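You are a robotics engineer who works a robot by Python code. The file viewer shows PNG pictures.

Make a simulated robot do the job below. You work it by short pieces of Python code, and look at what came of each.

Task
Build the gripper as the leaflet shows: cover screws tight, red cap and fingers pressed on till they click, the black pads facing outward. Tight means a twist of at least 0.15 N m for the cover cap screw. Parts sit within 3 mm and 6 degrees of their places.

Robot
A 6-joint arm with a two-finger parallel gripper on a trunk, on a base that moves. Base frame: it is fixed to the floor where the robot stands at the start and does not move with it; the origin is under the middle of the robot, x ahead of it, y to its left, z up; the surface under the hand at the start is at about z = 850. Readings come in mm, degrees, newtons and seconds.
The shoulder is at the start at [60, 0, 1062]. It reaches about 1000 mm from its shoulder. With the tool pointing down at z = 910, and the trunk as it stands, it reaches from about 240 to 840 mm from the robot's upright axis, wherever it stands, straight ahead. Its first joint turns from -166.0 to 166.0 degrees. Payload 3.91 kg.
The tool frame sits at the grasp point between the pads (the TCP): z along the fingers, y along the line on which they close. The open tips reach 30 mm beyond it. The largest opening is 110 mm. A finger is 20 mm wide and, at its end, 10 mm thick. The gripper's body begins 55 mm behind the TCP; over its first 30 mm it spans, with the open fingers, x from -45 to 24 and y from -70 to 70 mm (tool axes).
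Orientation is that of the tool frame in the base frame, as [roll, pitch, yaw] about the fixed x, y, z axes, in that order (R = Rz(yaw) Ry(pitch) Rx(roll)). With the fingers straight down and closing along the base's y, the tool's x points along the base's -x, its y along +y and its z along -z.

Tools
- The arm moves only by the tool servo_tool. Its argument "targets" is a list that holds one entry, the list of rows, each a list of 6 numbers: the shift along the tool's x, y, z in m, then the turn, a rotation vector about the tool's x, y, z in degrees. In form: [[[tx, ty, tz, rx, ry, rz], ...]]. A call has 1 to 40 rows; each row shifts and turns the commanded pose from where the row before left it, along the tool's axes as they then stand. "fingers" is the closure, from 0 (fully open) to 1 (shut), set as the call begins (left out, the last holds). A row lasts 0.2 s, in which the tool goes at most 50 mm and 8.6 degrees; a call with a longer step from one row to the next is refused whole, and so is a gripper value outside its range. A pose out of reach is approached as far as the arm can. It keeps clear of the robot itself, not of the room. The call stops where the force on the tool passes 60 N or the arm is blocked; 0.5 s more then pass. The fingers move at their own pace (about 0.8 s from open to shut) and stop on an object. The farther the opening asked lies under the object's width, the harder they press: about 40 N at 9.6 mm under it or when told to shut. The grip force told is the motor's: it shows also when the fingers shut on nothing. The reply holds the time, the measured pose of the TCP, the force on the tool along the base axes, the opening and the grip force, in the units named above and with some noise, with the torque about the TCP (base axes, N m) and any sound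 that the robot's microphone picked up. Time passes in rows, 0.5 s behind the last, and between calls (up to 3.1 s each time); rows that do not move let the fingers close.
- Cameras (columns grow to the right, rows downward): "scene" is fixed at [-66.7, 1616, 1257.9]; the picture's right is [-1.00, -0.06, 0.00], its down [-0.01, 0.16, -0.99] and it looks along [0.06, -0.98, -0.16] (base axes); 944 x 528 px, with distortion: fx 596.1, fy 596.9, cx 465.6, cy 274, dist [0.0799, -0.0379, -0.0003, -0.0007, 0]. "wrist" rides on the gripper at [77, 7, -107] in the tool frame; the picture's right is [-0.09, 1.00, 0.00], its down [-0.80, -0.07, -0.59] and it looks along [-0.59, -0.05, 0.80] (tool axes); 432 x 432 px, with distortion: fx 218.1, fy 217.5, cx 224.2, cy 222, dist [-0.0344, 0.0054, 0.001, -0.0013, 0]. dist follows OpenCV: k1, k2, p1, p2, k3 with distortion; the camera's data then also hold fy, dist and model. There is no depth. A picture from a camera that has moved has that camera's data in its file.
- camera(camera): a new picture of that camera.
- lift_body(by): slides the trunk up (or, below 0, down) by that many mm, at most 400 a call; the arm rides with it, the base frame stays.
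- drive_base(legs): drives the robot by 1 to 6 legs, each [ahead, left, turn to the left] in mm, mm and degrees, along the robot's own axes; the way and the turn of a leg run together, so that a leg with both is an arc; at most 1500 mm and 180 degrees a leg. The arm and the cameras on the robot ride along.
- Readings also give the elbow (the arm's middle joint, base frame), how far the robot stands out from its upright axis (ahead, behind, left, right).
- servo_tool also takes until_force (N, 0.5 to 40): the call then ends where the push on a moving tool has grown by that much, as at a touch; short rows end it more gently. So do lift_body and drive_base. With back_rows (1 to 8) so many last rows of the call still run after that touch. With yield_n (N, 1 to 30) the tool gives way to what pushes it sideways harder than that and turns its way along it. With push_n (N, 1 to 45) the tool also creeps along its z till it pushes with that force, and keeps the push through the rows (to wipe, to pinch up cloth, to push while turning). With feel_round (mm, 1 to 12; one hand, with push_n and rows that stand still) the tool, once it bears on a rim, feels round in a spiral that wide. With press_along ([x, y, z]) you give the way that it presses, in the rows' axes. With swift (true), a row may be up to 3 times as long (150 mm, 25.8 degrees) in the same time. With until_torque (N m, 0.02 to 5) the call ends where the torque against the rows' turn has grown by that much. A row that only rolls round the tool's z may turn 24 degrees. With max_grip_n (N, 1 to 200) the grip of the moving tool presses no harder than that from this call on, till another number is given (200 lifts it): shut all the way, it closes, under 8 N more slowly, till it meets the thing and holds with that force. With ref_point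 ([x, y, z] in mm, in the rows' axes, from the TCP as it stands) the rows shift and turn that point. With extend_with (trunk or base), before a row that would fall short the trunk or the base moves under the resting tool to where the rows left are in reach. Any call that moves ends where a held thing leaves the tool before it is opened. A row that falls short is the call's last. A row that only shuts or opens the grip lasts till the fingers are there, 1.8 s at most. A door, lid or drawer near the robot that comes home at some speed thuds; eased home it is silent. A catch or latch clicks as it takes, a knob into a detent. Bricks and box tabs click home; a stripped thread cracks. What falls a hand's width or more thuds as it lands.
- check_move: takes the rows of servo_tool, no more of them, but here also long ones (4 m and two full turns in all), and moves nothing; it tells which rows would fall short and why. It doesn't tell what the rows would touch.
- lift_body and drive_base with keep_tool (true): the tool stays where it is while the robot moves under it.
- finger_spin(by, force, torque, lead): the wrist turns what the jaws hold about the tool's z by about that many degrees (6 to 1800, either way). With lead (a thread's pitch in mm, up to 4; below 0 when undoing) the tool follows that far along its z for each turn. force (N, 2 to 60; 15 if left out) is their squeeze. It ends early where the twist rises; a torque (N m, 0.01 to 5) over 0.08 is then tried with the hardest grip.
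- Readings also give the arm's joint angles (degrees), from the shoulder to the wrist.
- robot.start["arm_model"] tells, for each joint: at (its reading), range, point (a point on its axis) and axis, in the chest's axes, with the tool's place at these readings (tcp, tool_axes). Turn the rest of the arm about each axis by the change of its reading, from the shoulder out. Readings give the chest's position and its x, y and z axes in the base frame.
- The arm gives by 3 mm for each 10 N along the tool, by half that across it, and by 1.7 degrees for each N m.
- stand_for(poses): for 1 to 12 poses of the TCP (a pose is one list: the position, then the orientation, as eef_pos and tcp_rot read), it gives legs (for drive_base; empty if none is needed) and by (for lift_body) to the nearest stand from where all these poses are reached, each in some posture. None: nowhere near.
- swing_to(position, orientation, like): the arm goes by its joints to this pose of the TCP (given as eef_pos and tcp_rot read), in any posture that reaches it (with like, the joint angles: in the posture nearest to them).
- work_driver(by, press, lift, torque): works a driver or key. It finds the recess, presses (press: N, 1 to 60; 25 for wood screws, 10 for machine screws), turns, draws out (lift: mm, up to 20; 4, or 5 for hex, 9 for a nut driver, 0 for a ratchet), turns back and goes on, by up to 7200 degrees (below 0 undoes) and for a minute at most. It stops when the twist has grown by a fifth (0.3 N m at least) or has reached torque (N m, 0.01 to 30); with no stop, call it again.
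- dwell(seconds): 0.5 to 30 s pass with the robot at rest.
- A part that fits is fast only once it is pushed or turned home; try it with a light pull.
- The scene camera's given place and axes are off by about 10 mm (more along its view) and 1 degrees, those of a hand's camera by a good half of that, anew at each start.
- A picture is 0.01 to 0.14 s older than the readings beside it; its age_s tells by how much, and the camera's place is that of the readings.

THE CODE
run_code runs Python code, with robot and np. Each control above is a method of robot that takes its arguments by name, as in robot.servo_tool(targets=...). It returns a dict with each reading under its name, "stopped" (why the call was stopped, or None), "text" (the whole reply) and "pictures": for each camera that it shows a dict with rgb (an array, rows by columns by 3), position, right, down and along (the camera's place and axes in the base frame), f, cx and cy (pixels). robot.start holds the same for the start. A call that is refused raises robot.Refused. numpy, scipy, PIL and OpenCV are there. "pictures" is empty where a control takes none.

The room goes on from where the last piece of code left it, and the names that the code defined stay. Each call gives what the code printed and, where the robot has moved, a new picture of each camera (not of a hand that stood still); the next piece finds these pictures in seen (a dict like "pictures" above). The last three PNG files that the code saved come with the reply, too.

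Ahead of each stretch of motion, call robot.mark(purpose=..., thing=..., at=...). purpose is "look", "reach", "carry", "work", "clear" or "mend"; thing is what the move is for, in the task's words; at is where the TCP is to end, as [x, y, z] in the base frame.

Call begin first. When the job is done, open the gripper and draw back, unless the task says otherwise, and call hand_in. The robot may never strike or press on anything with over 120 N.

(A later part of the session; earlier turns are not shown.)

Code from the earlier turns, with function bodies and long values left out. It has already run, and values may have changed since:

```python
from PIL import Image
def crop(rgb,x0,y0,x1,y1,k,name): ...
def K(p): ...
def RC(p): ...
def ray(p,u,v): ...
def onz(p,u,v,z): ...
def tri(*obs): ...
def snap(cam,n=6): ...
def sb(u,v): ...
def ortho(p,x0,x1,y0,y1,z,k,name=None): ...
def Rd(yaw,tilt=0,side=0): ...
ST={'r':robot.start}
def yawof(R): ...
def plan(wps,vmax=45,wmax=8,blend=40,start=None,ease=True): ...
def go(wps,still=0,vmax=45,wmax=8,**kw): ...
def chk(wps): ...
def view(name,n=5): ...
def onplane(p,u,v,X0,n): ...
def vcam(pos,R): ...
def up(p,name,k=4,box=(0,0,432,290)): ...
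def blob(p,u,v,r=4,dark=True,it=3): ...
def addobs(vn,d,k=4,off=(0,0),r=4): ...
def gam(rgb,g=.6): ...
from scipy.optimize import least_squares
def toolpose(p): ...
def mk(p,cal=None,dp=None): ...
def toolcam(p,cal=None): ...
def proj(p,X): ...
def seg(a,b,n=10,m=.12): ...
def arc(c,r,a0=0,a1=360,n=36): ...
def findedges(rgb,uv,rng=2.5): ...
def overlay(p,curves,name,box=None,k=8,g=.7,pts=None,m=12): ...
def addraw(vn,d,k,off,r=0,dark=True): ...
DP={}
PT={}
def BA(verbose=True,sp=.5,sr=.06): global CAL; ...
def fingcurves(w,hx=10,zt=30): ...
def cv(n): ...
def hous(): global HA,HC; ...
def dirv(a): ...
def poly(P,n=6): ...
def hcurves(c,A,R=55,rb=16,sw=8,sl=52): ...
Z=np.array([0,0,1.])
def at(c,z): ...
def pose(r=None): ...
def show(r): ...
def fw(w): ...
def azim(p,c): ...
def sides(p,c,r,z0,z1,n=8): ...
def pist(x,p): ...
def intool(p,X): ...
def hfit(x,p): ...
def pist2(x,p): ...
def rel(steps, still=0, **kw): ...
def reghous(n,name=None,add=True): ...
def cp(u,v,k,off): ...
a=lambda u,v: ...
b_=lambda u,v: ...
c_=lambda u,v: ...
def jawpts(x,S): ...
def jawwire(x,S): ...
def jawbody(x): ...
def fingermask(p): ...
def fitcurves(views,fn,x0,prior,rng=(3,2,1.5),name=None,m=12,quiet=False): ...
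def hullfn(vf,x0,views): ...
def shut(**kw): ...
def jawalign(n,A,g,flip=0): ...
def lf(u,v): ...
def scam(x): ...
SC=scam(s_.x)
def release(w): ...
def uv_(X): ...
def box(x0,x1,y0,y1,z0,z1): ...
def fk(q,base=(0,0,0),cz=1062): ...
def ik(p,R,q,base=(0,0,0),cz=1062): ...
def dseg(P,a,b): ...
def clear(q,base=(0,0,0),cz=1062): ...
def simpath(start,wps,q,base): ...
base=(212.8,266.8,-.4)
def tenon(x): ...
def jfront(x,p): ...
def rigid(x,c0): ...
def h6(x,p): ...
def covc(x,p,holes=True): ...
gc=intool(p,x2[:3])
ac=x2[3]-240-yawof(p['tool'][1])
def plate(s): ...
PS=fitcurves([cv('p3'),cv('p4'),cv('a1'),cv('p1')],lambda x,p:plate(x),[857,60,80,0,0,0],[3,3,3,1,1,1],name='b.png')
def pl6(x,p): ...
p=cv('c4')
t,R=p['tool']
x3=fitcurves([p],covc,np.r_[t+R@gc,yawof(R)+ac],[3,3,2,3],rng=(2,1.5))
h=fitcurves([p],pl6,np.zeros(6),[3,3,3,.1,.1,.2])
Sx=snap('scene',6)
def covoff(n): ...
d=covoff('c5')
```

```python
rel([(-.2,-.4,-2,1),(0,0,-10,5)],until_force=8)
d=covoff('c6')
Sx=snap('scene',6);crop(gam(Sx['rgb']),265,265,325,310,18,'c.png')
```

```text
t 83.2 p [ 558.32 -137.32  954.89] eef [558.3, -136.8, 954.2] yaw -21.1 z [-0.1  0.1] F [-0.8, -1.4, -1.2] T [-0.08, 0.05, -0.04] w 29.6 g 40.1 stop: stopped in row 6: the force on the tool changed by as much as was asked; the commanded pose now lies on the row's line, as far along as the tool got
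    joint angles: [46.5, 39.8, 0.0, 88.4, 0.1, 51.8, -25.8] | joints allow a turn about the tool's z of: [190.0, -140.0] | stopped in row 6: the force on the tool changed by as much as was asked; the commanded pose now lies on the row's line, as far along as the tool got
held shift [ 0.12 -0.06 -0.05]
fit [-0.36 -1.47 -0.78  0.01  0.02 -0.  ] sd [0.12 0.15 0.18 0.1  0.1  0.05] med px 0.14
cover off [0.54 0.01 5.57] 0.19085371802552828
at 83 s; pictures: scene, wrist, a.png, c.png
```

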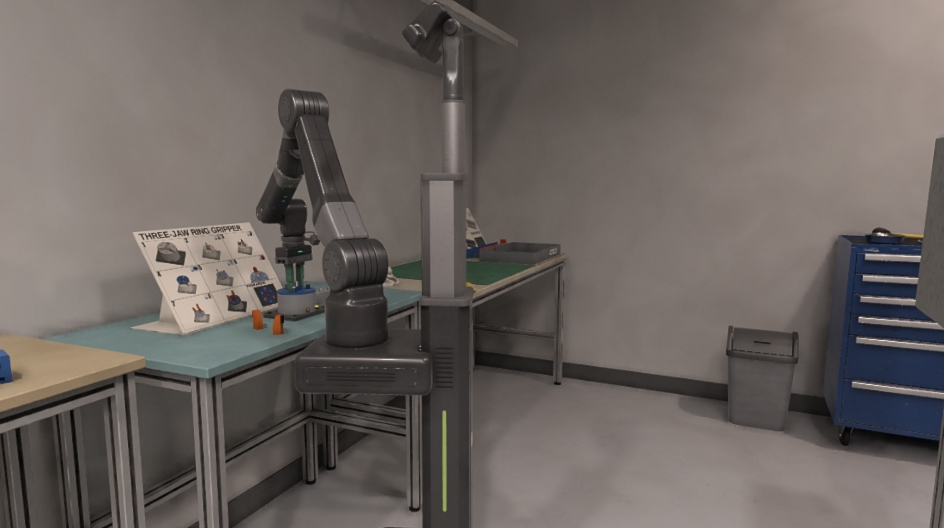

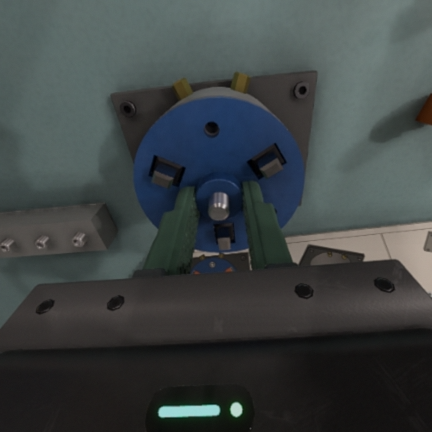

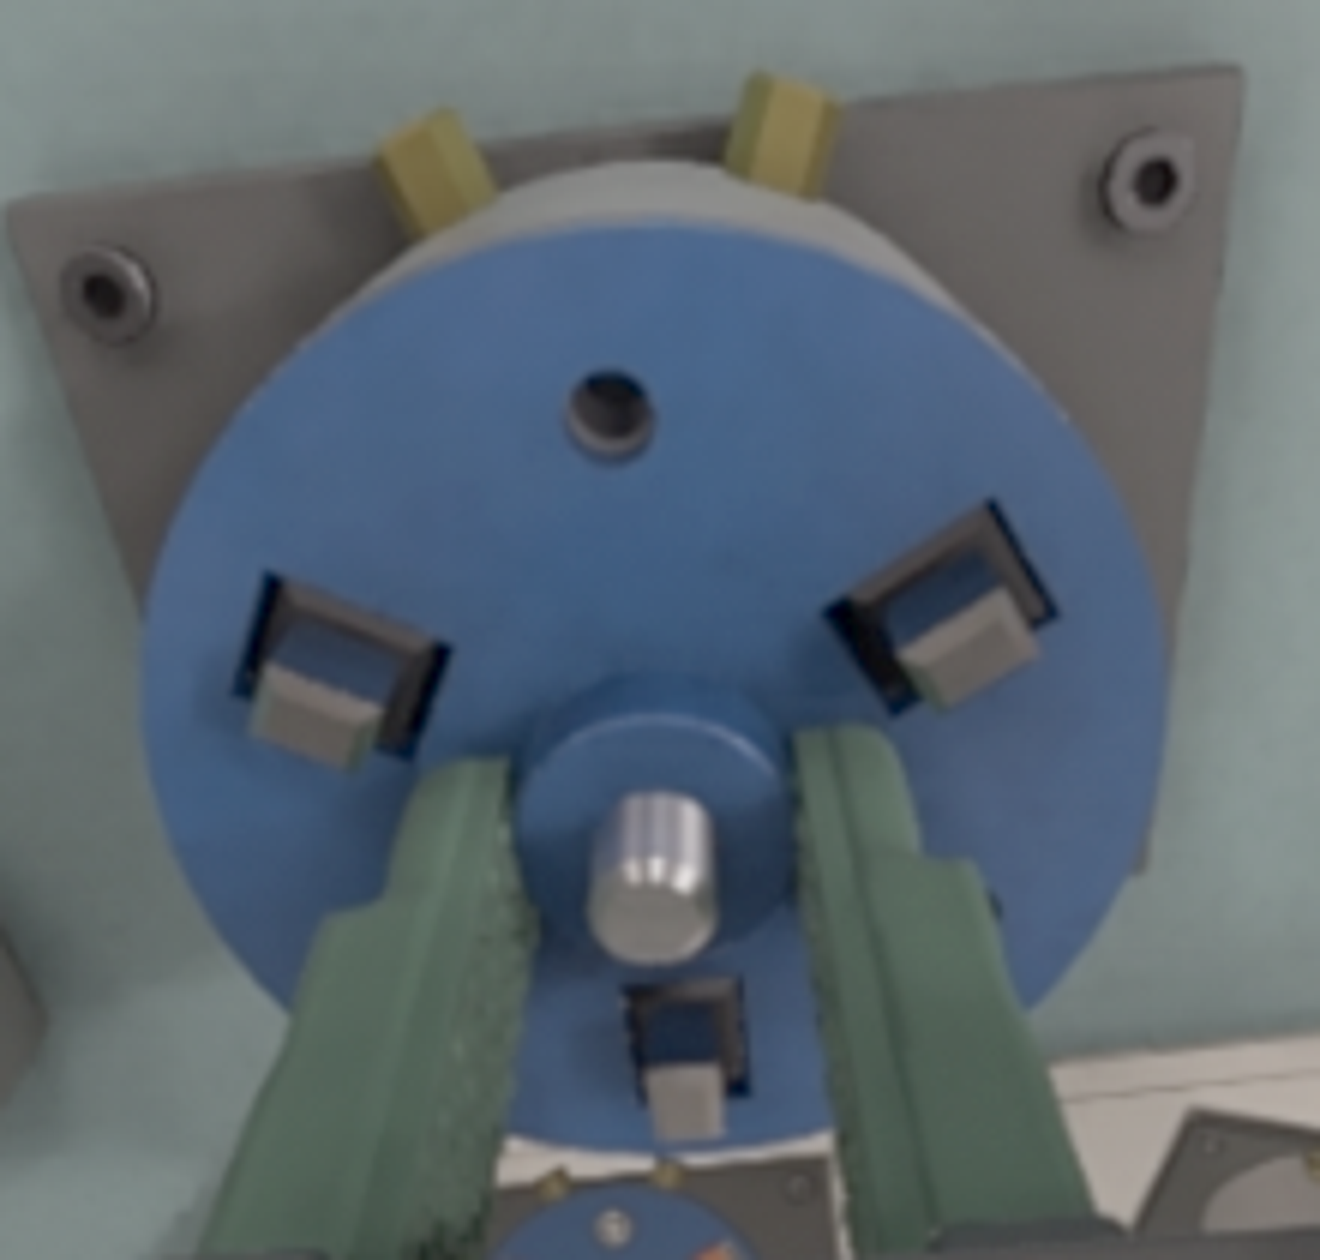

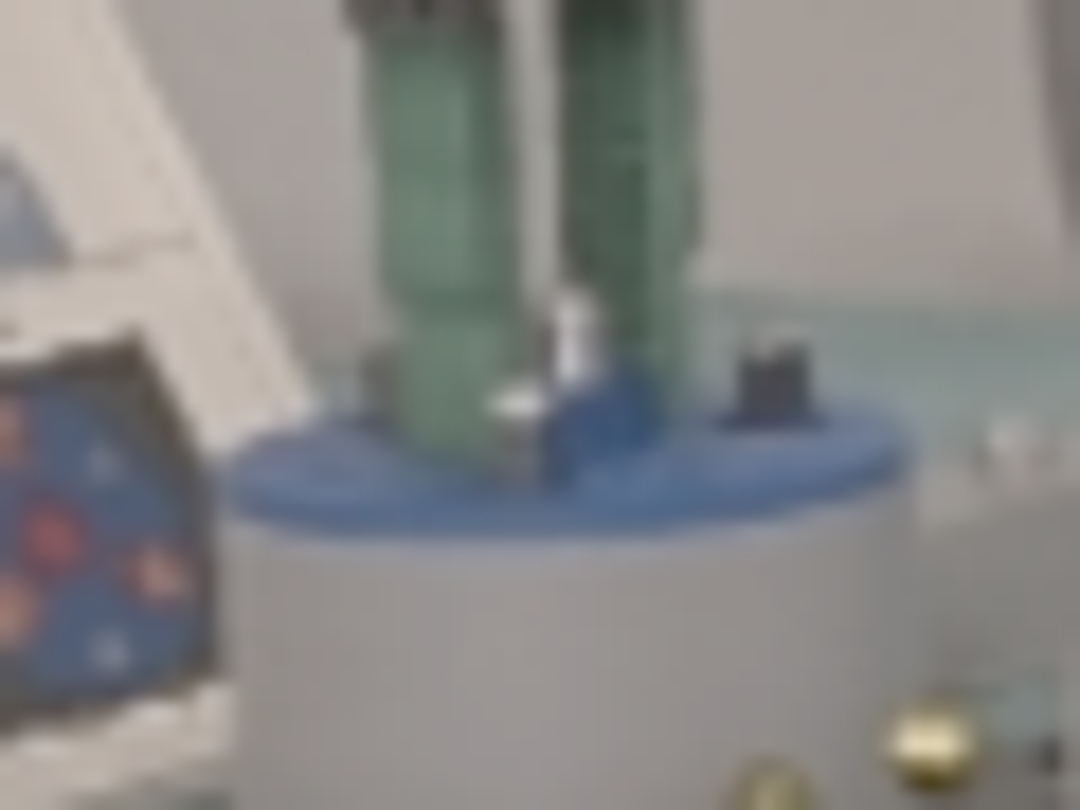

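```python
for n in('k3','k4','j3','l4'):
    DP.pop(n,None)
    def hh(x,p): return [rigid(x,HC)(c) for c in [arc(HC,56,0,355,70)]+[arc(HC-40*dirv(HA+a),3.69,0,340,18) for a in(0,120,240)]]
    h=fitcurves([cv(n)],hh,{'l4':[.8,-1.5,.95,0,0,0],'j3':[-2.2,-.3,-1.2,0,0,0]}.get(n,np.zeros(6)),[3,3,3,.01,.01,.01]);DP[n]=np.r_[-h[:3],0,0,0]
SA=np.array([558.2,-295.4,891])
def tile(names,fn,name,half=18,k=11,cols=3):
    ims=[]
    for n in names:
        p=cv(n) if isinstance(n,str) else n;cs=fn(p);c=proj(p,np.vstack(cs)).mean(0).astype(int);c=np.clip(c,half,431-half)
        import io,contextlib
        with contextlib.redirect_stdout(io.StringIO()): overlay(p,cs,'/tmp/t.png',box=(c[0]-half,c[1]-half,c[0]+half,c[1]+half),k=k)
        ims.append(np.array(Image.open('/tmp/t.png')))
    while len(ims)%cols: ims.append(0*ims[0])
    Image.fromarray(np.vstack([np.hstack(ims[i:i+cols]) for i in range(0,len(ims),cols)])).save(name)
tile(['k3','k4','p1','p4','l4','l5'],lambda p:[arc(SA,6.5),arc(SA-8*Z,6.5,azim(p,SA)-90,azim(p,SA)+90)],'a.png',half=20)
```

```text
fit [-0.98  0.25  0.35  0.   -0.   -0.  ] sd [0.06 0.06 0.15 0.01 0.01 0.01] med px 0.08
fit [-0.55  0.02  0.8  -0.   -0.    0.  ] sd [0.06 0.05 0.12 0.01 0.01 0.01] med px 0.07
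fit [-2.18 -0.32 -1.19  0.   -0.   -0.  ] sd [0.05 0.07 0.14 0.01 0.01 0.01] med px 0.08
fit [ 0.86 -1.58  0.89  0.   -0.   -0.  ] sd [0.04 0.03 0.05 0.01 0.01 0.01] med px 0.13
at 83 s; pictures: t.png, a.png
```

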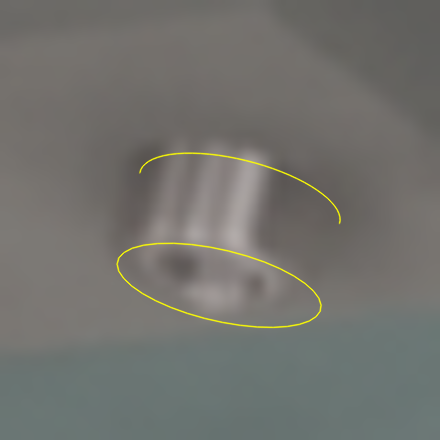

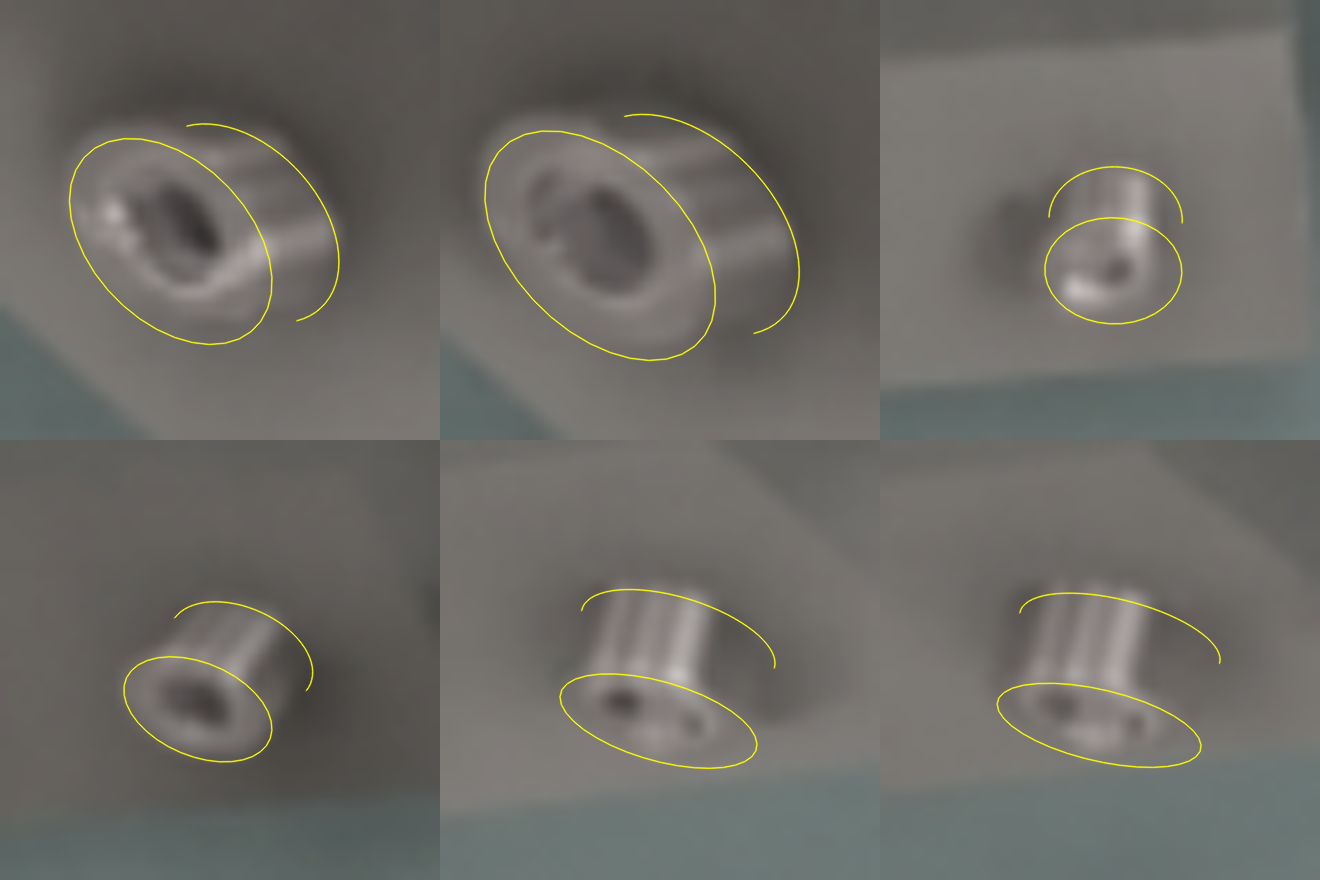

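```python
rel([(-.6,-.4,-.3,1)])
robot.mark(purpose='clear',thing='cover',at=[558,-137,992])
release(37)
view('c7');p=cv('c7');t,R=p['tool']
x3=fitcurves([p],covc,np.r_[t+R@gc,yawof(R)+ac],[3,3,2,3],rng=(3,2,1.5));h=fitcurves([p],pl6,np.zeros(6),[3,3,3,.1,.1,.2]);print('cover off',x3[:3]-rigid(h,HC)(HC),x3[3]-HA-h[5])
SA=np.array([558.2,-295.5,890.5])
robot.mark(purpose='reach',thing='first cover screw',at=[558,-296,914])
R=Rd(HA);T=SA+[0,-.8,42]
wp=[(at(t,990),R,20),((558,-200,1000),R),(at(T+[0,10,0],975),R),(T,R,20)]
simpath(pose(),wp,np.array(ST['r']['joint angles']),base)
go(wp,still=3)
view('s1');p=cv('s1')
def headc(c,p): return [arc(c,6.5),arc(c-8*Z,6.5,azim(p,c)-90,azim(p,c)+90)]
overlay(p,headc(SA,p),'a.png',m=25)
```

```text
t 83.7 p [ 558.18 -137.37  955.02] eef [558.2, -136.8, 954.2] yaw -21.1 z [0.  0.1] F [2.8, 0.5, -0.5] T [-0.03, -0.09, -0.11] w 29.6 g 39.9 stop: None
    joint angles: [46.6, 39.8, 0.0, 88.4, 0.2, 51.7, -25.9] | joints allow a turn about the tool's z of: [190.0, -140.0]
fit [ 555.56 -136.18  923.72  -21.27] sd [0.05 0.04 0.1  0.05] med px 0.14
fit [-0.58 -0.46  0.32 -0.    0.02 -0.  ] sd [0.12 0.15 0.17 0.1  0.1  0.05] med px 0.13
cover off [ 0.12 -0.49  5.6 ] -0.16107334272792678
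10 rows {'fing': 59, 'neck': 104, 'fore': 110, 'mid': 151, 'cam': 164, 'body': 74} umax 710 
 qmin [ 47.  37.   0.  61.  -0.  53. -36.] qmax [ 57.  56.   0.  88.   0.  66. -26.] maxstep 6.8
t 87.2 p [ 558.39 -296.93  932.05] eef [558.6, -297.2, 931.8] yaw -21.1 z [0.1 0.1] F [-0.4, 0.6, 0.5] T [0.0, -0.02, -0.03] w 37.4 g 0.1 stop: None
    mean force: [0.31, 0.17, -0.12] | joint angles: [56.7, 55.9, 0.0, 60.8, 0.2, 63.3, -36.0] | joints allow a turn about the tool's z of: [200.0, -130.0]
a.png box (187, 149, 255, 220) k 14
at 87 s; pictures: scene, wrist, a.png
```

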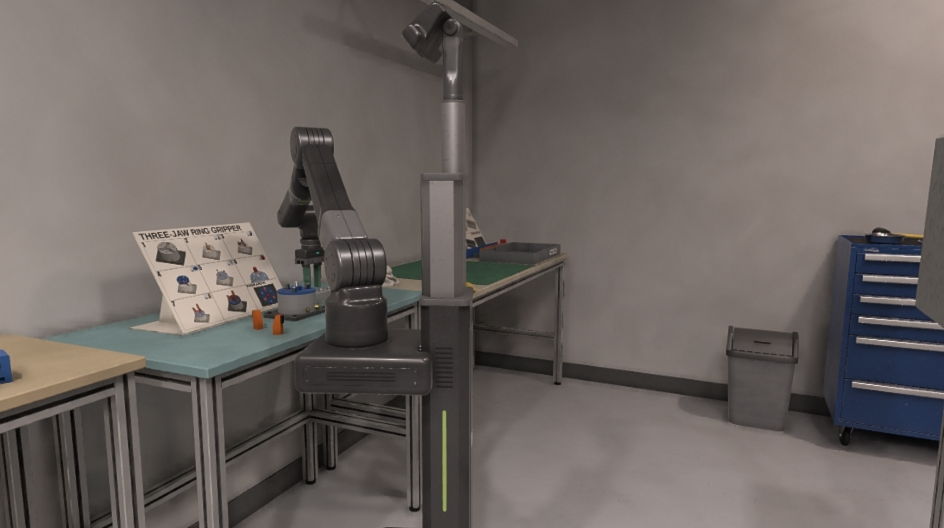

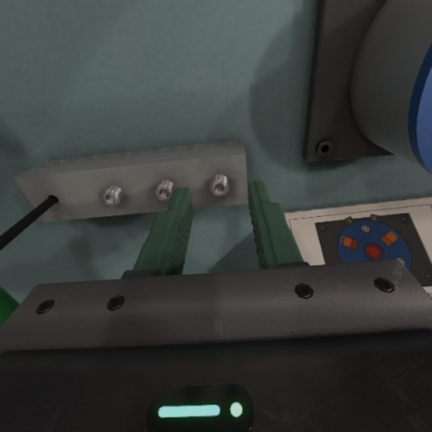

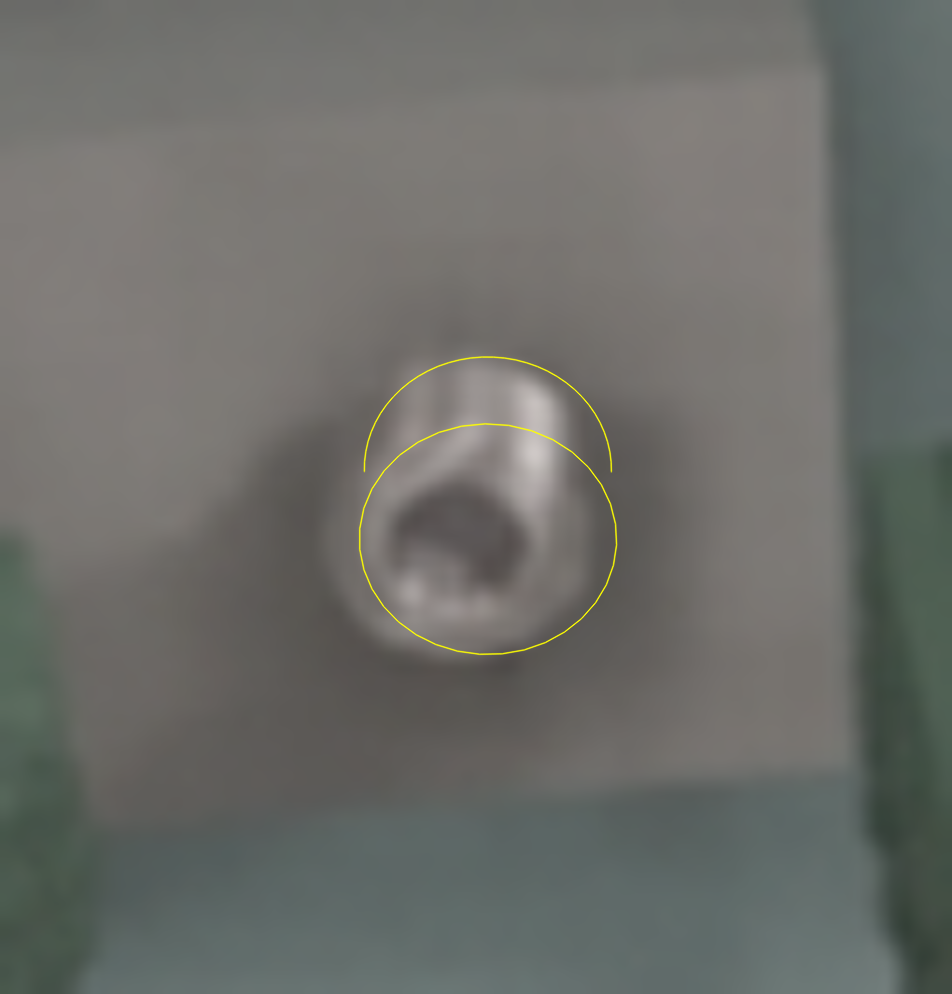

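```python
def headfit(p,c,name=None,pz=.02,rng=(2,1.5,1.2)):
    def fn(x,p):
        c=np.array(x[:3]);a=azim(p,c);return [arc(c,6.5,a+75,a+285,20),arc(c-8*Z,6.5,a-45,a+45,8),arc(c,3.35,a-100,a+100,12)]
    return fitcurves([p],fn,c,[2,2,pz],rng=rng,name=name,m=16)
ob={'b3':blob(p,324.5,148.5,4.5),'l0':blob(p,365.5,229,4,False),'lc':(372.7,251)}
s_=least_squares(lambda x:np.r_[(proj(p,[PT[n]+x for n in ob])-list(ob.values())).ravel()/.4,x/1.2],np.zeros(3));print(s_.x,s_.fun)
c=headfit(p,onz(p,*cp(459,543,14,(187,149)),890.5+s_.x[2]),'a.png')
SB=onz(p,163.5,191.3,c[2]);SC_=onz(p,111,197,c[2]);print(SB-c,SC_-c)
t,R=p['tool'];d=c+(30-6.5)*Z-t;print(d)
rel([(d[0],d[1],d[2]*.6,2),(0,0,d[2]*.4,2)],still=3,fingers=fw(26))
view('s2');p=cv('s2');t,R=p['tool'];c2=headfit(p,t+R@[0,0,23.5],'b.png',rng=(3,2,1.5,1.2));print(intool(p,c2))
```

```text
[-0.24  0.05  0.69] [ 0.12  0.31 -0.62 -0.09  0.46 -0.33 -0.2   0.04  0.57]
fit [ 557.28 -296.77  891.19] sd [0.06 0.06 0.02] med px 0.14
a.png box (193, 158, 244, 211) k 14
[-15.16 -36.7    0.  ] [-28.73 -73.38   0.  ]
[ -1.12   0.16 -17.36]
t 88.7 p [ 556.96 -296.85  914.83] eef [556.9, -296.1, 914.5] yaw -21.2 z [0.1 0.2] F [-0.9, -0.3, 0.2] T [-0.01, 0.0, 0.0] w 26.5 g 0.0 stop: None
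    mean force: [-0.02, -0.08, 0.16] | joint angles: [56.9, 57.1, 0.0, 61.4, 0.2, 61.5, -36.2] | joints allow a turn about the tool's z of: [200.0, -130.0]
fit [ 557.71 -296.28  891.33] sd [0.06 0.06 0.02] med px 0.13
b.png box (194, 171, 246, 226) k 14
[-0.51  0.71 23.5 ]
at 89 s; pictures: scene, wrist, a.png, b.png
```

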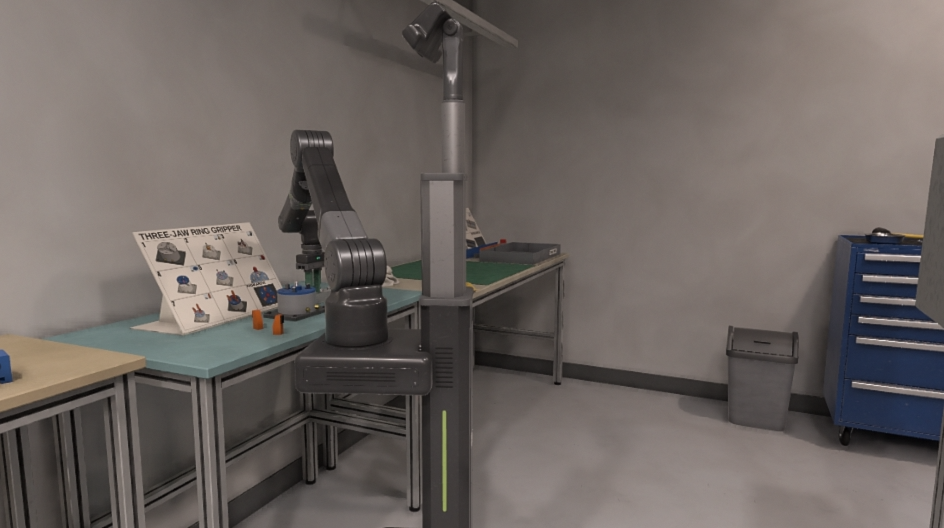

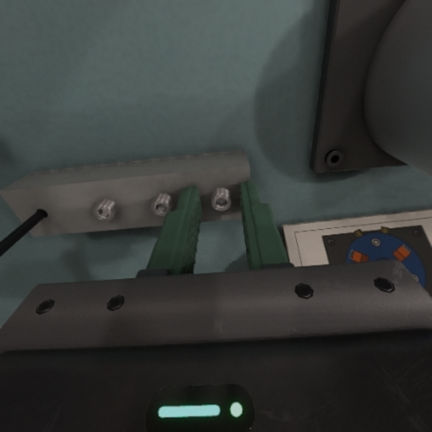

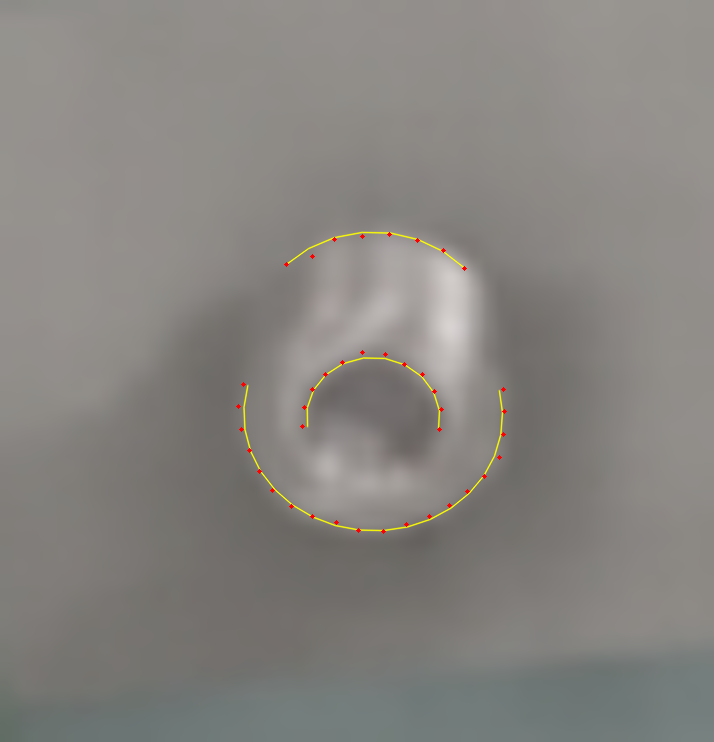

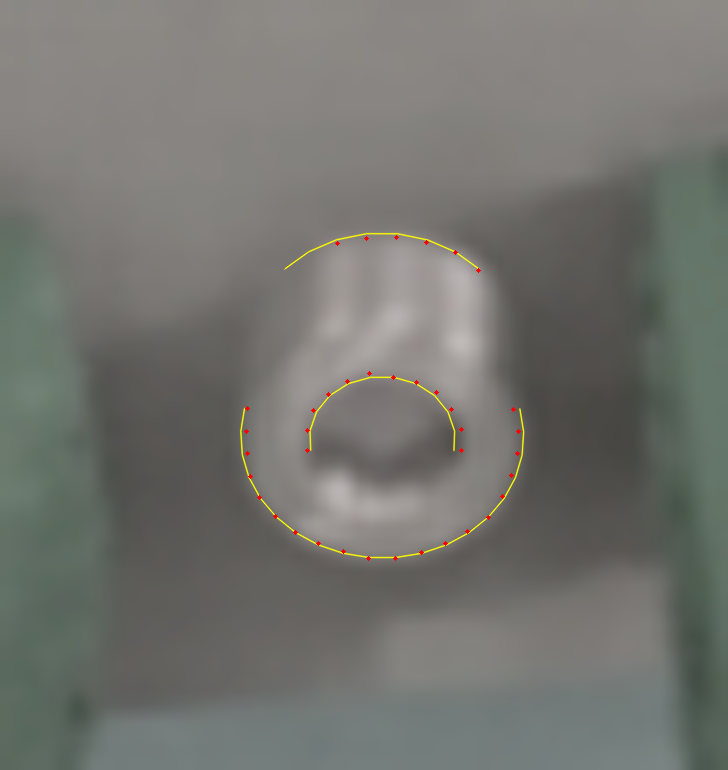

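```python
def regpts(p,ob):
    s_=least_squares(lambda x:np.r_[(proj(p,[PT[n]+x for n in ob])-list(ob.values())).ravel()/.4,x/1.2],np.zeros(3));print('reg',s_.x,s_.fun[:-3]*.4);return s_.x
o=regpts(p,{'b3':blob(p,335.5,158.5,5),'l0':blob(p,375.5,242,4,False)})
c2=headfit(p,onz(p,*proj(p,c2)[0],890.5+o[2]));g=intool(p,c2);print(g)
d=R@np.array([g[0],g[1],g[2]-23.3]);print(d)
rel([(d[0],d[1],d[2],1)],still=3,fingers=1)
view('s3');p=cv('s3');t,R=p['tool'];c3=headfit(p,t+R@[0,0,23.3],'b.png');print(intool(p,c3))
```

```text
reg [0.22 0.09 0.9 ] [-0.03  0.1   0.02 -0.19]
fit [ 557.68 -296.25  891.4 ] sd [0.07 0.07 0.02] med px 0.15
[-0.47  0.72 23.43]
[ 0.7   0.5  -0.13]
t 90.1 p [ 557.57 -295.93  914.44] eef [558.1, -295.4, 916.0] yaw -21.1 z [-0.   0.4] F [-0.1, 0.1, 0.6] T [0.0, 0.03, 0.04] w 11.2 g 40.4 stop: None
    mean force: [-0.09, -0.04, -0.04] | joint angles: [56.7, 57.1, 0.0, 61.4, 0.2, 61.6, -36.0] | joints allow a turn about the tool's z of: [200.0, -130.0]
fit [ 556.9  -295.71  891.14] sd [0.1  0.13 0.02] med px 0.16
b.png box (193, 169, 245, 225) k 14
[ 0.64 -0.19 23.3 ]
at 90 s; pictures: scene, wrist, b.png
```

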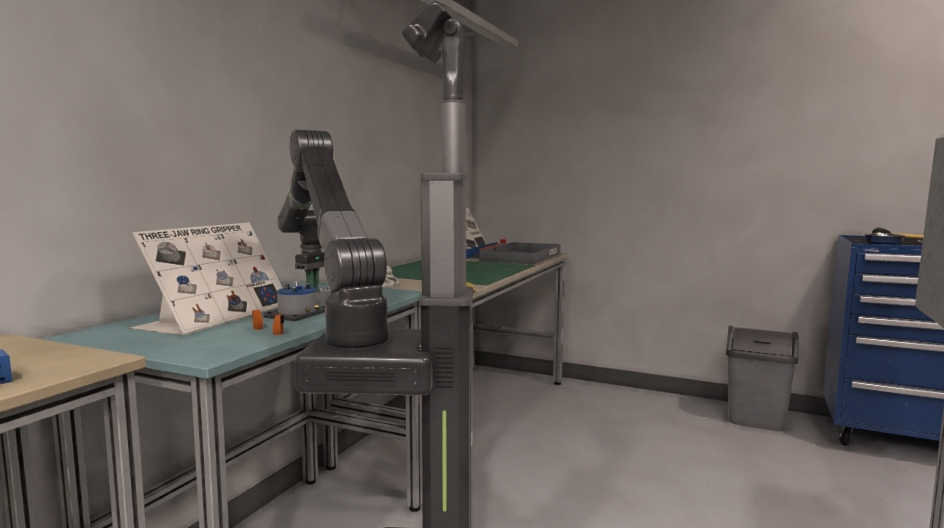

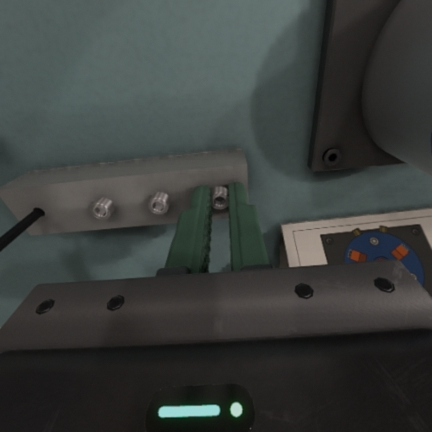

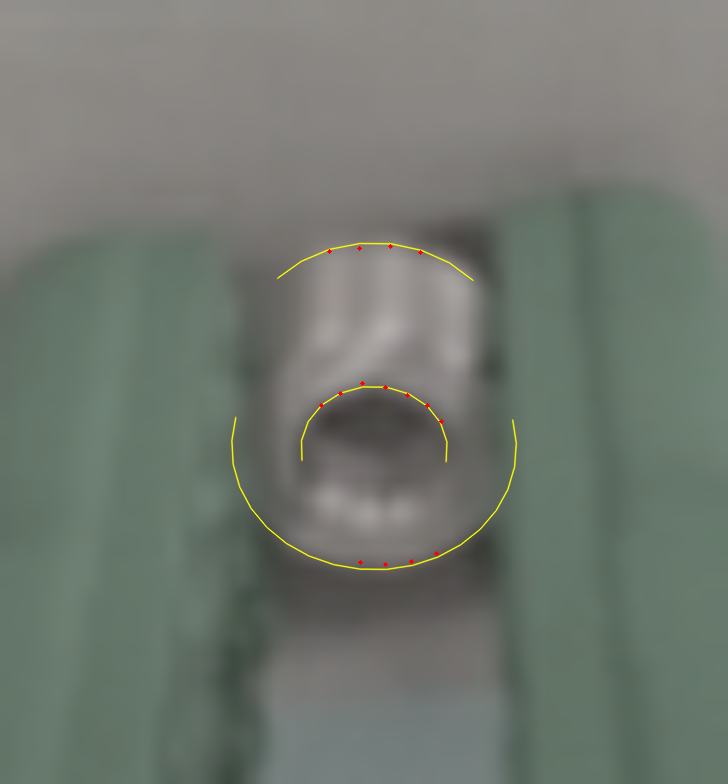

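```python
gs=np.array([.5,-.1,23.5]);CC=HC+np.array([.1,-.3,5.6]);HO=np.array([-.3,-.8,.3])
def hole(a): return HC+40*dirv(HA+a)+5.6*Z
R=Rd(HA);T=hole(300)+HO+(8+30)*Z-R@gs
robot.mark(purpose='carry',thing='first cover screw',at=[float(v) for v in T-22*Z])
p0,R1=pose()
go([(p0+32*Z,R1,14),(at(p0+.2*(T-p0),1000),R),(at(p0+.7*(T-p0),1012),R,35),(T+8*Z,R,25),(T,R,10)],still=4)
def regcov(n,name=None):
    view(n);p=cv(n)
    def fn(x,p):
        c=np.array(x[:3]);a0=azim(p,c)
        return [arc(c,56,a0+65,a0+295,50),arc(c+12.2*Z,14.6,a0-80,a0+80,14)][:1]+[arc(c-dirv(x[3]+a)*40,4.38,0,340,18) for a in(0,120,240)]+[arc(c-5.6*Z,56,a0-40,a0+40,14)]
    x=fitcurves([p],fn,np.r_[CC+HO,HA],[3,3,2,.3],rng=(4,2.5,1.5),name=name);DP[n]=np.r_[CC-x[:3],0,0,0];return cv(n)
p=regcov('s4','a.png');t,R=p['tool']
overlay(p,[arc(t+R@(gs+[0,0,8+l]),4,HA+90,HA+270) for l in(12,16,20)]+[arc(hole(300),4.4)],'b.png',m=22)
Sx=snap('scene',8);overlay(dict(SC,rgb=Sx['rgb']),[(t+R@(gs+[0,0,8+l]))[None] for l in(0,12,16,20)],'c.png',box=(270,262,325,305),k=18)
```

```text
t 93.0 p [ 562.35 -176.41  984.81] eef [563.6, -174.3, 985.8] yaw -21.1 z [-0.  -0.3] F [0.4, -0.7, -1.1] T [-0.01, 0.01, 0.01] w 11.2 g 40.0 stop: None
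    mean force: [-0.19, 0.01, 0.21] | joint angles: [49.0, 40.6, 0.0, 80.7, -0.1, 58.5, -28.2] | joints allow a turn about the tool's z of: [200.0, -140.0]
fit [ 555.   -136.47  923.2   -21.34] sd [0.05 0.04 0.1  0.08] med px 0.18
a.png box (176, 37, 356, 221) k 6
b.png box (192, 147, 248, 208) k 14
c.png box (270, 262, 325, 305) k 18
at 93 s; pictures: scene, wrist, a.png, b.png, c.png
```

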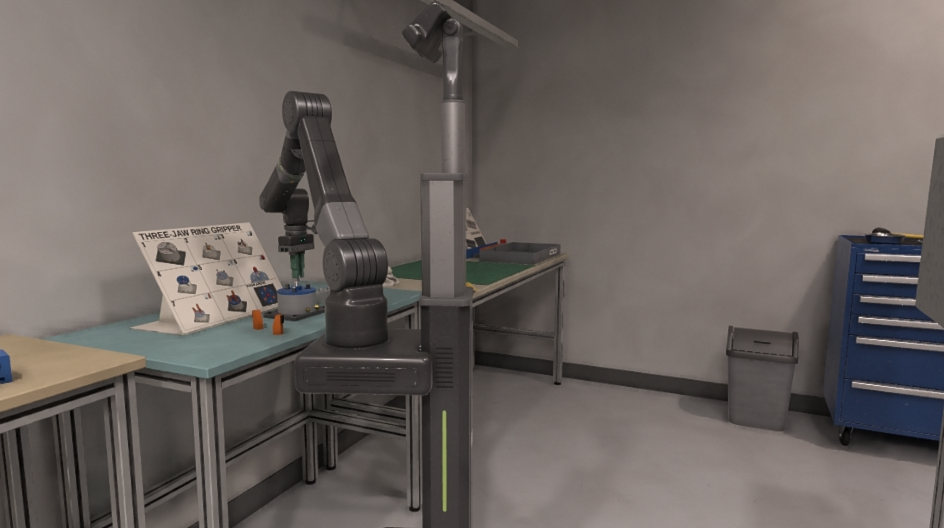

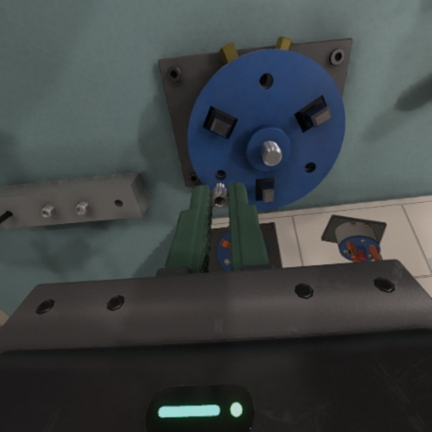

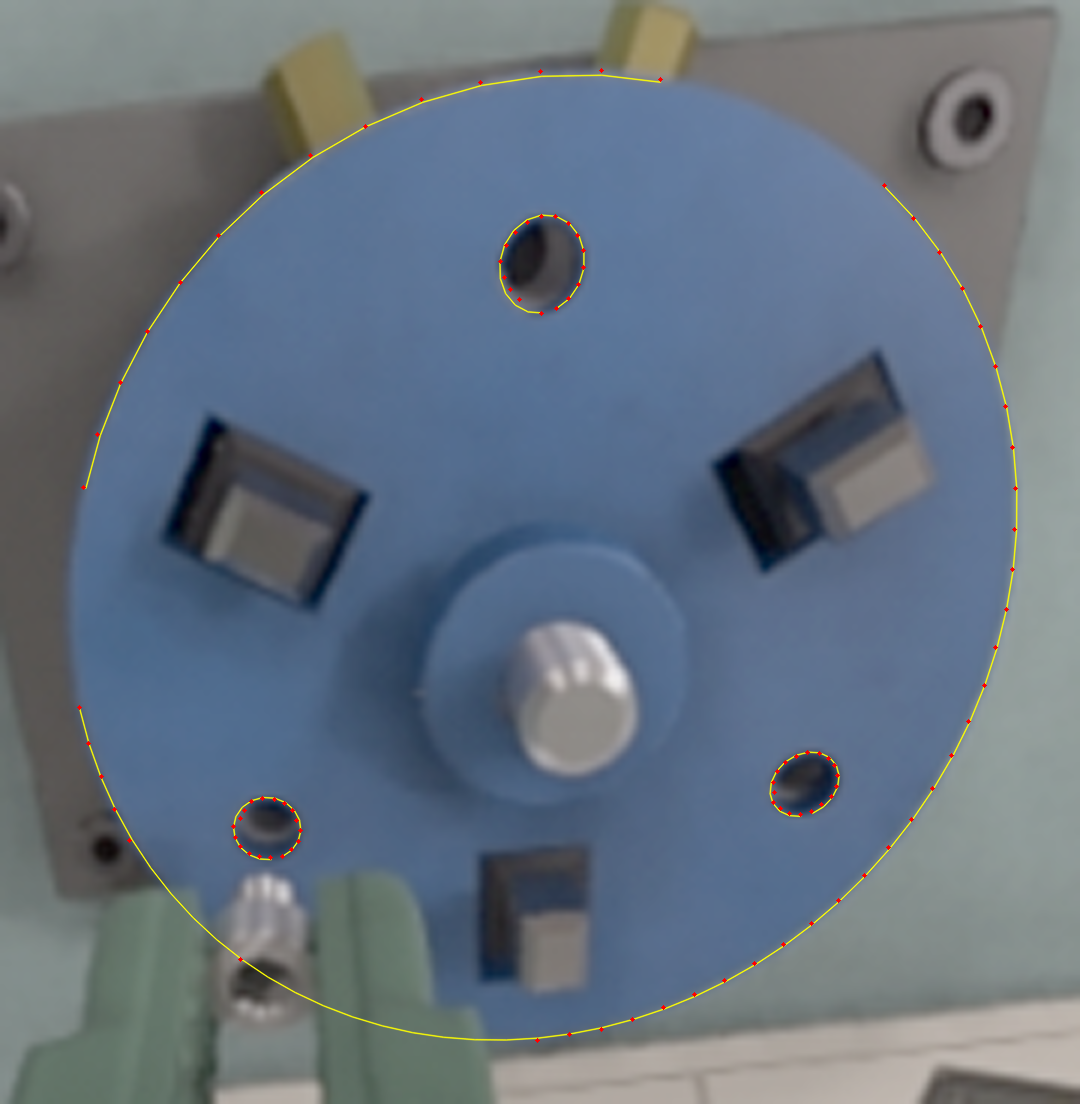

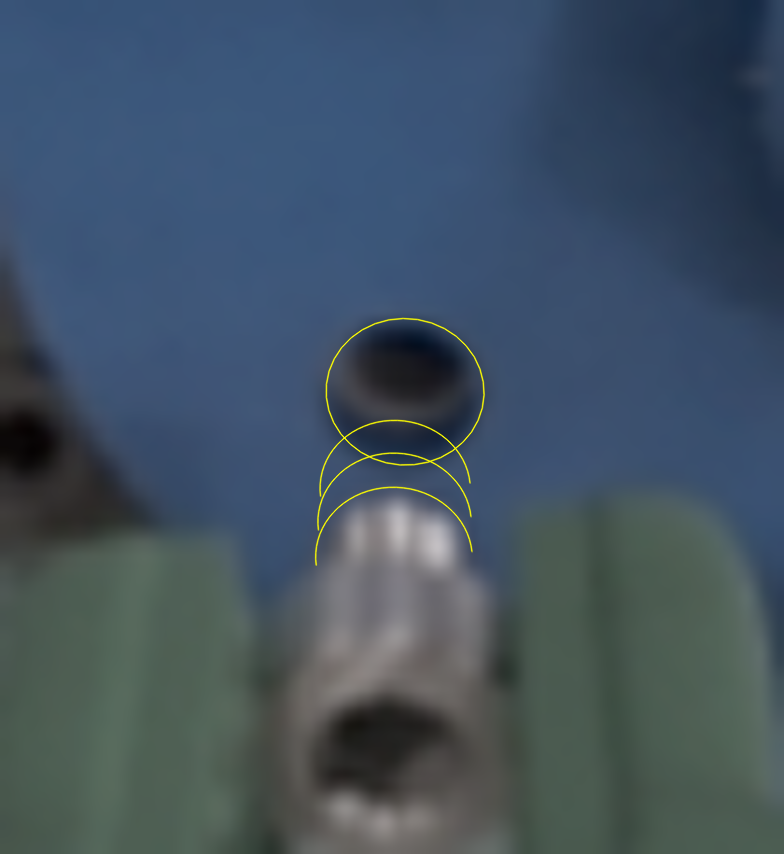

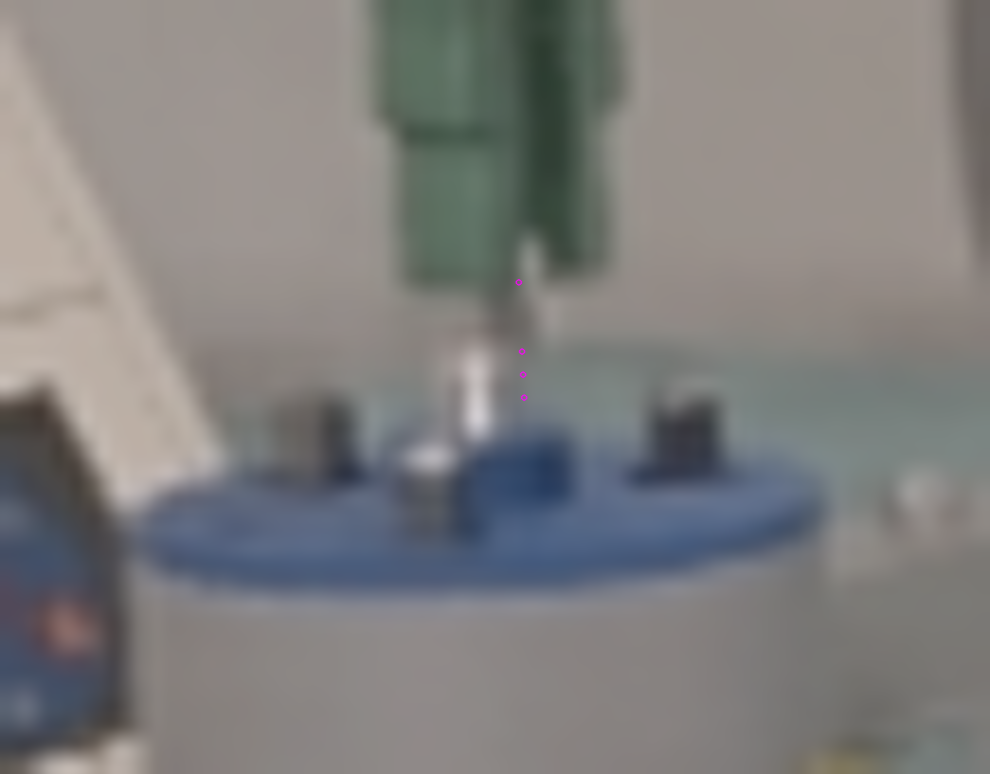

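```python
def soff(p,a,L=11):
    t,R=p['tool'];d=hole(a)-(t+R@(gs+[0,0,8+L]));print('hole - tip',d);return d
d=soff(p,300)
rel([(d[0]*.7,d[1]*.7,(d[2]+3)*.7,2),(0,0,(d[2]+3)*.3,2)],still=1)
p=regcov('s5');d=soff(p,300)
t,R=p['tool'];overlay(p,[arc(t+R@(gs+[0,0,19]),3.7,HA+90,HA+270)]+[arc(hole(300),4.4)],'b.png',m=22)
```

```text
hole - tip [ -0.74   0.82 -19.11]
t 94.1 p [ 562.44 -174.77  969.31] eef [562.0, -173.1, 969.6] yaw -21.1 z [ 0.1 -0.3] F [0.0, 0.0, 0.4] T [-0.01, 0.02, -0.02] w 11.2 g 39.3 stop: None
    joint angles: [49.0, 41.8, 0.0, 82.0, -0.1, 56.0, -28.2] | joints allow a turn about the tool's z of: [200.0, -140.0]
fit [ 556.7  -137.17  924.88  -21.31] sd [0.06 0.04 0.1  0.1 ] med px 0.15
hole - tip [ 0.76 -1.51 -1.93]
b.png box (190, 159, 246, 214) k 14
at 94 s; pictures: scene, wrist, b.png
```

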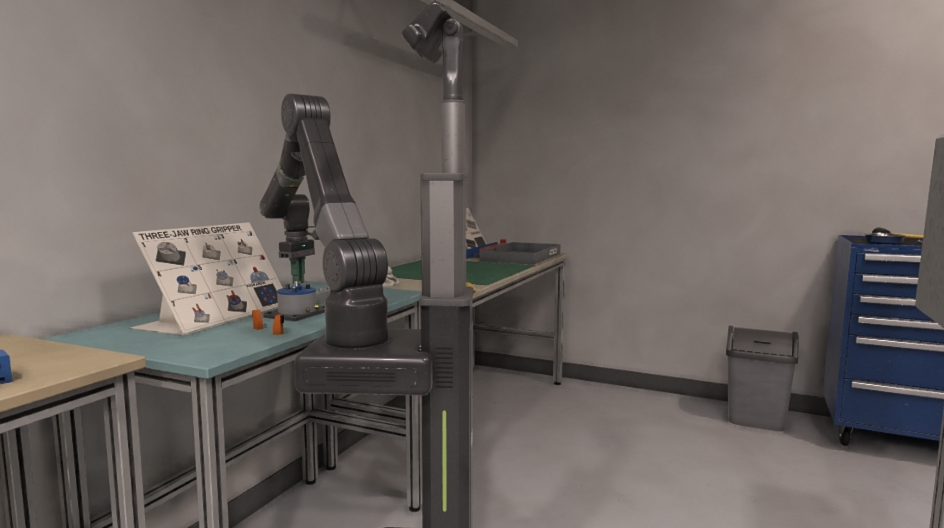

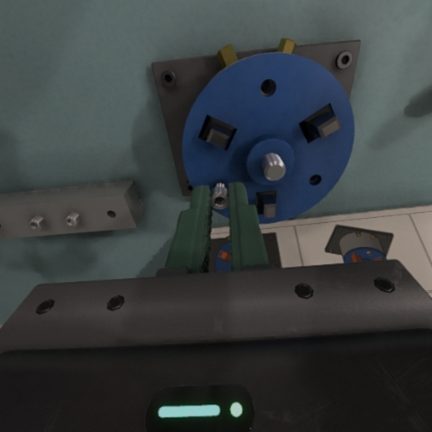

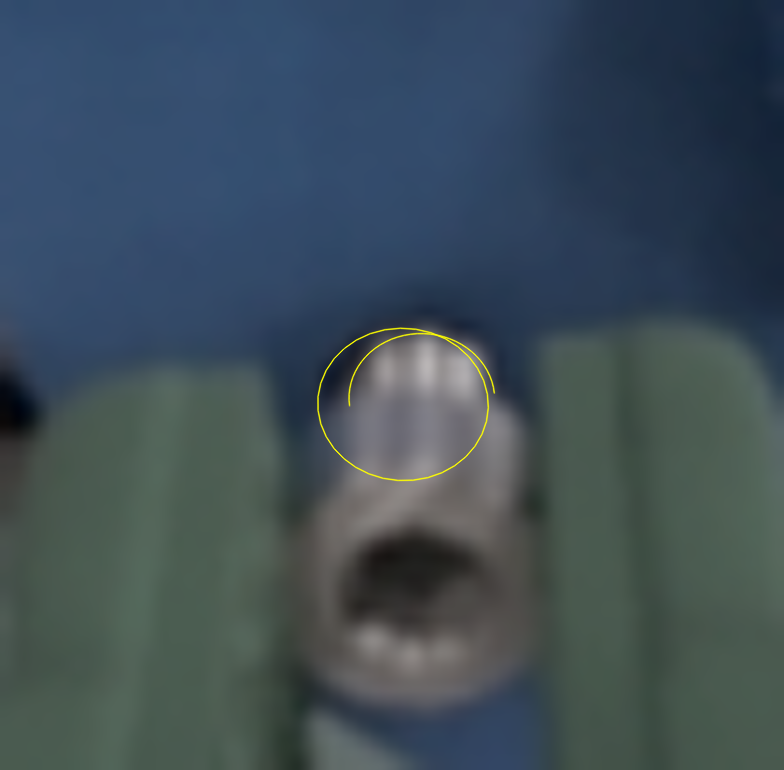

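```python
rel([(d[0],d[1],0,2)],still=2)
p=regcov('s6');d=soff(p,300)
if np.hypot(*d[:2])<.8:
    rel([(d[0]*.7,d[1]*.7,-1.5,1),(0,0,-10,7)],until_force=4)
    p=regcov('s7');d=soff(p,300)
t,R=p['tool'];overlay(p,[arc(t+R@gs,6.5)]+[arc(hole(300),4.4)],'b.png',m=22)
```

```text
t 95.0 p [ 562.4  -177.72  968.74] eef [563.3, -175.3, 968.9] yaw -21.2 z [ 0.  -0.2] F [0.5, 0.8, -0.1] T [0.03, 0.0, 0.03] w 11.2 g 40.0 stop: None
    mean force: [-0.12, 0.25, -0.17] | joint angles: [49.1, 41.9, 0.0, 81.6, -0.1, 56.2, -28.2] | joints allow a turn about the tool's z of: [200.0, -140.0]
fit [ 555.77 -138.13  924.1   -21.36] sd [0.05 0.05 0.11 0.09] med px 0.18
hole - tip [-0.05  0.45 -2.13]
t 96.7 p [ 562.35 -174.28  962.29] eef [562.5, -174.8, 960.9] yaw -21.1 z [ 0.1 -0. ] F [2.2, 4.2, 0.1] T [0.13, -0.05, 0.01] w 11.2 g 39.6 stop: stopped in row 6: the force on the tool changed by as much as was asked; the commanded pose now lies on the row's line, as far along as the tool got
    joint angles: [49.1, 42.6, 0.0, 81.7, 0.1, 55.6, -28.4] | joints allow a turn about the tool's z of: [200.0, -140.0] | stopped in row 6: the force on the tool changed by as much as was asked; the commanded pose now lies on the row's line, as far along as the tool got
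fit [ 555.58 -135.42  924.11  -21.36] sd [0.05 0.04 0.09 0.08] med px 0.14
hole - tip [-0.24 -0.43  4.31]
b.png box (187, 162, 251, 231) k 14
at 97 s; pictures: scene, wrist, b.png
```

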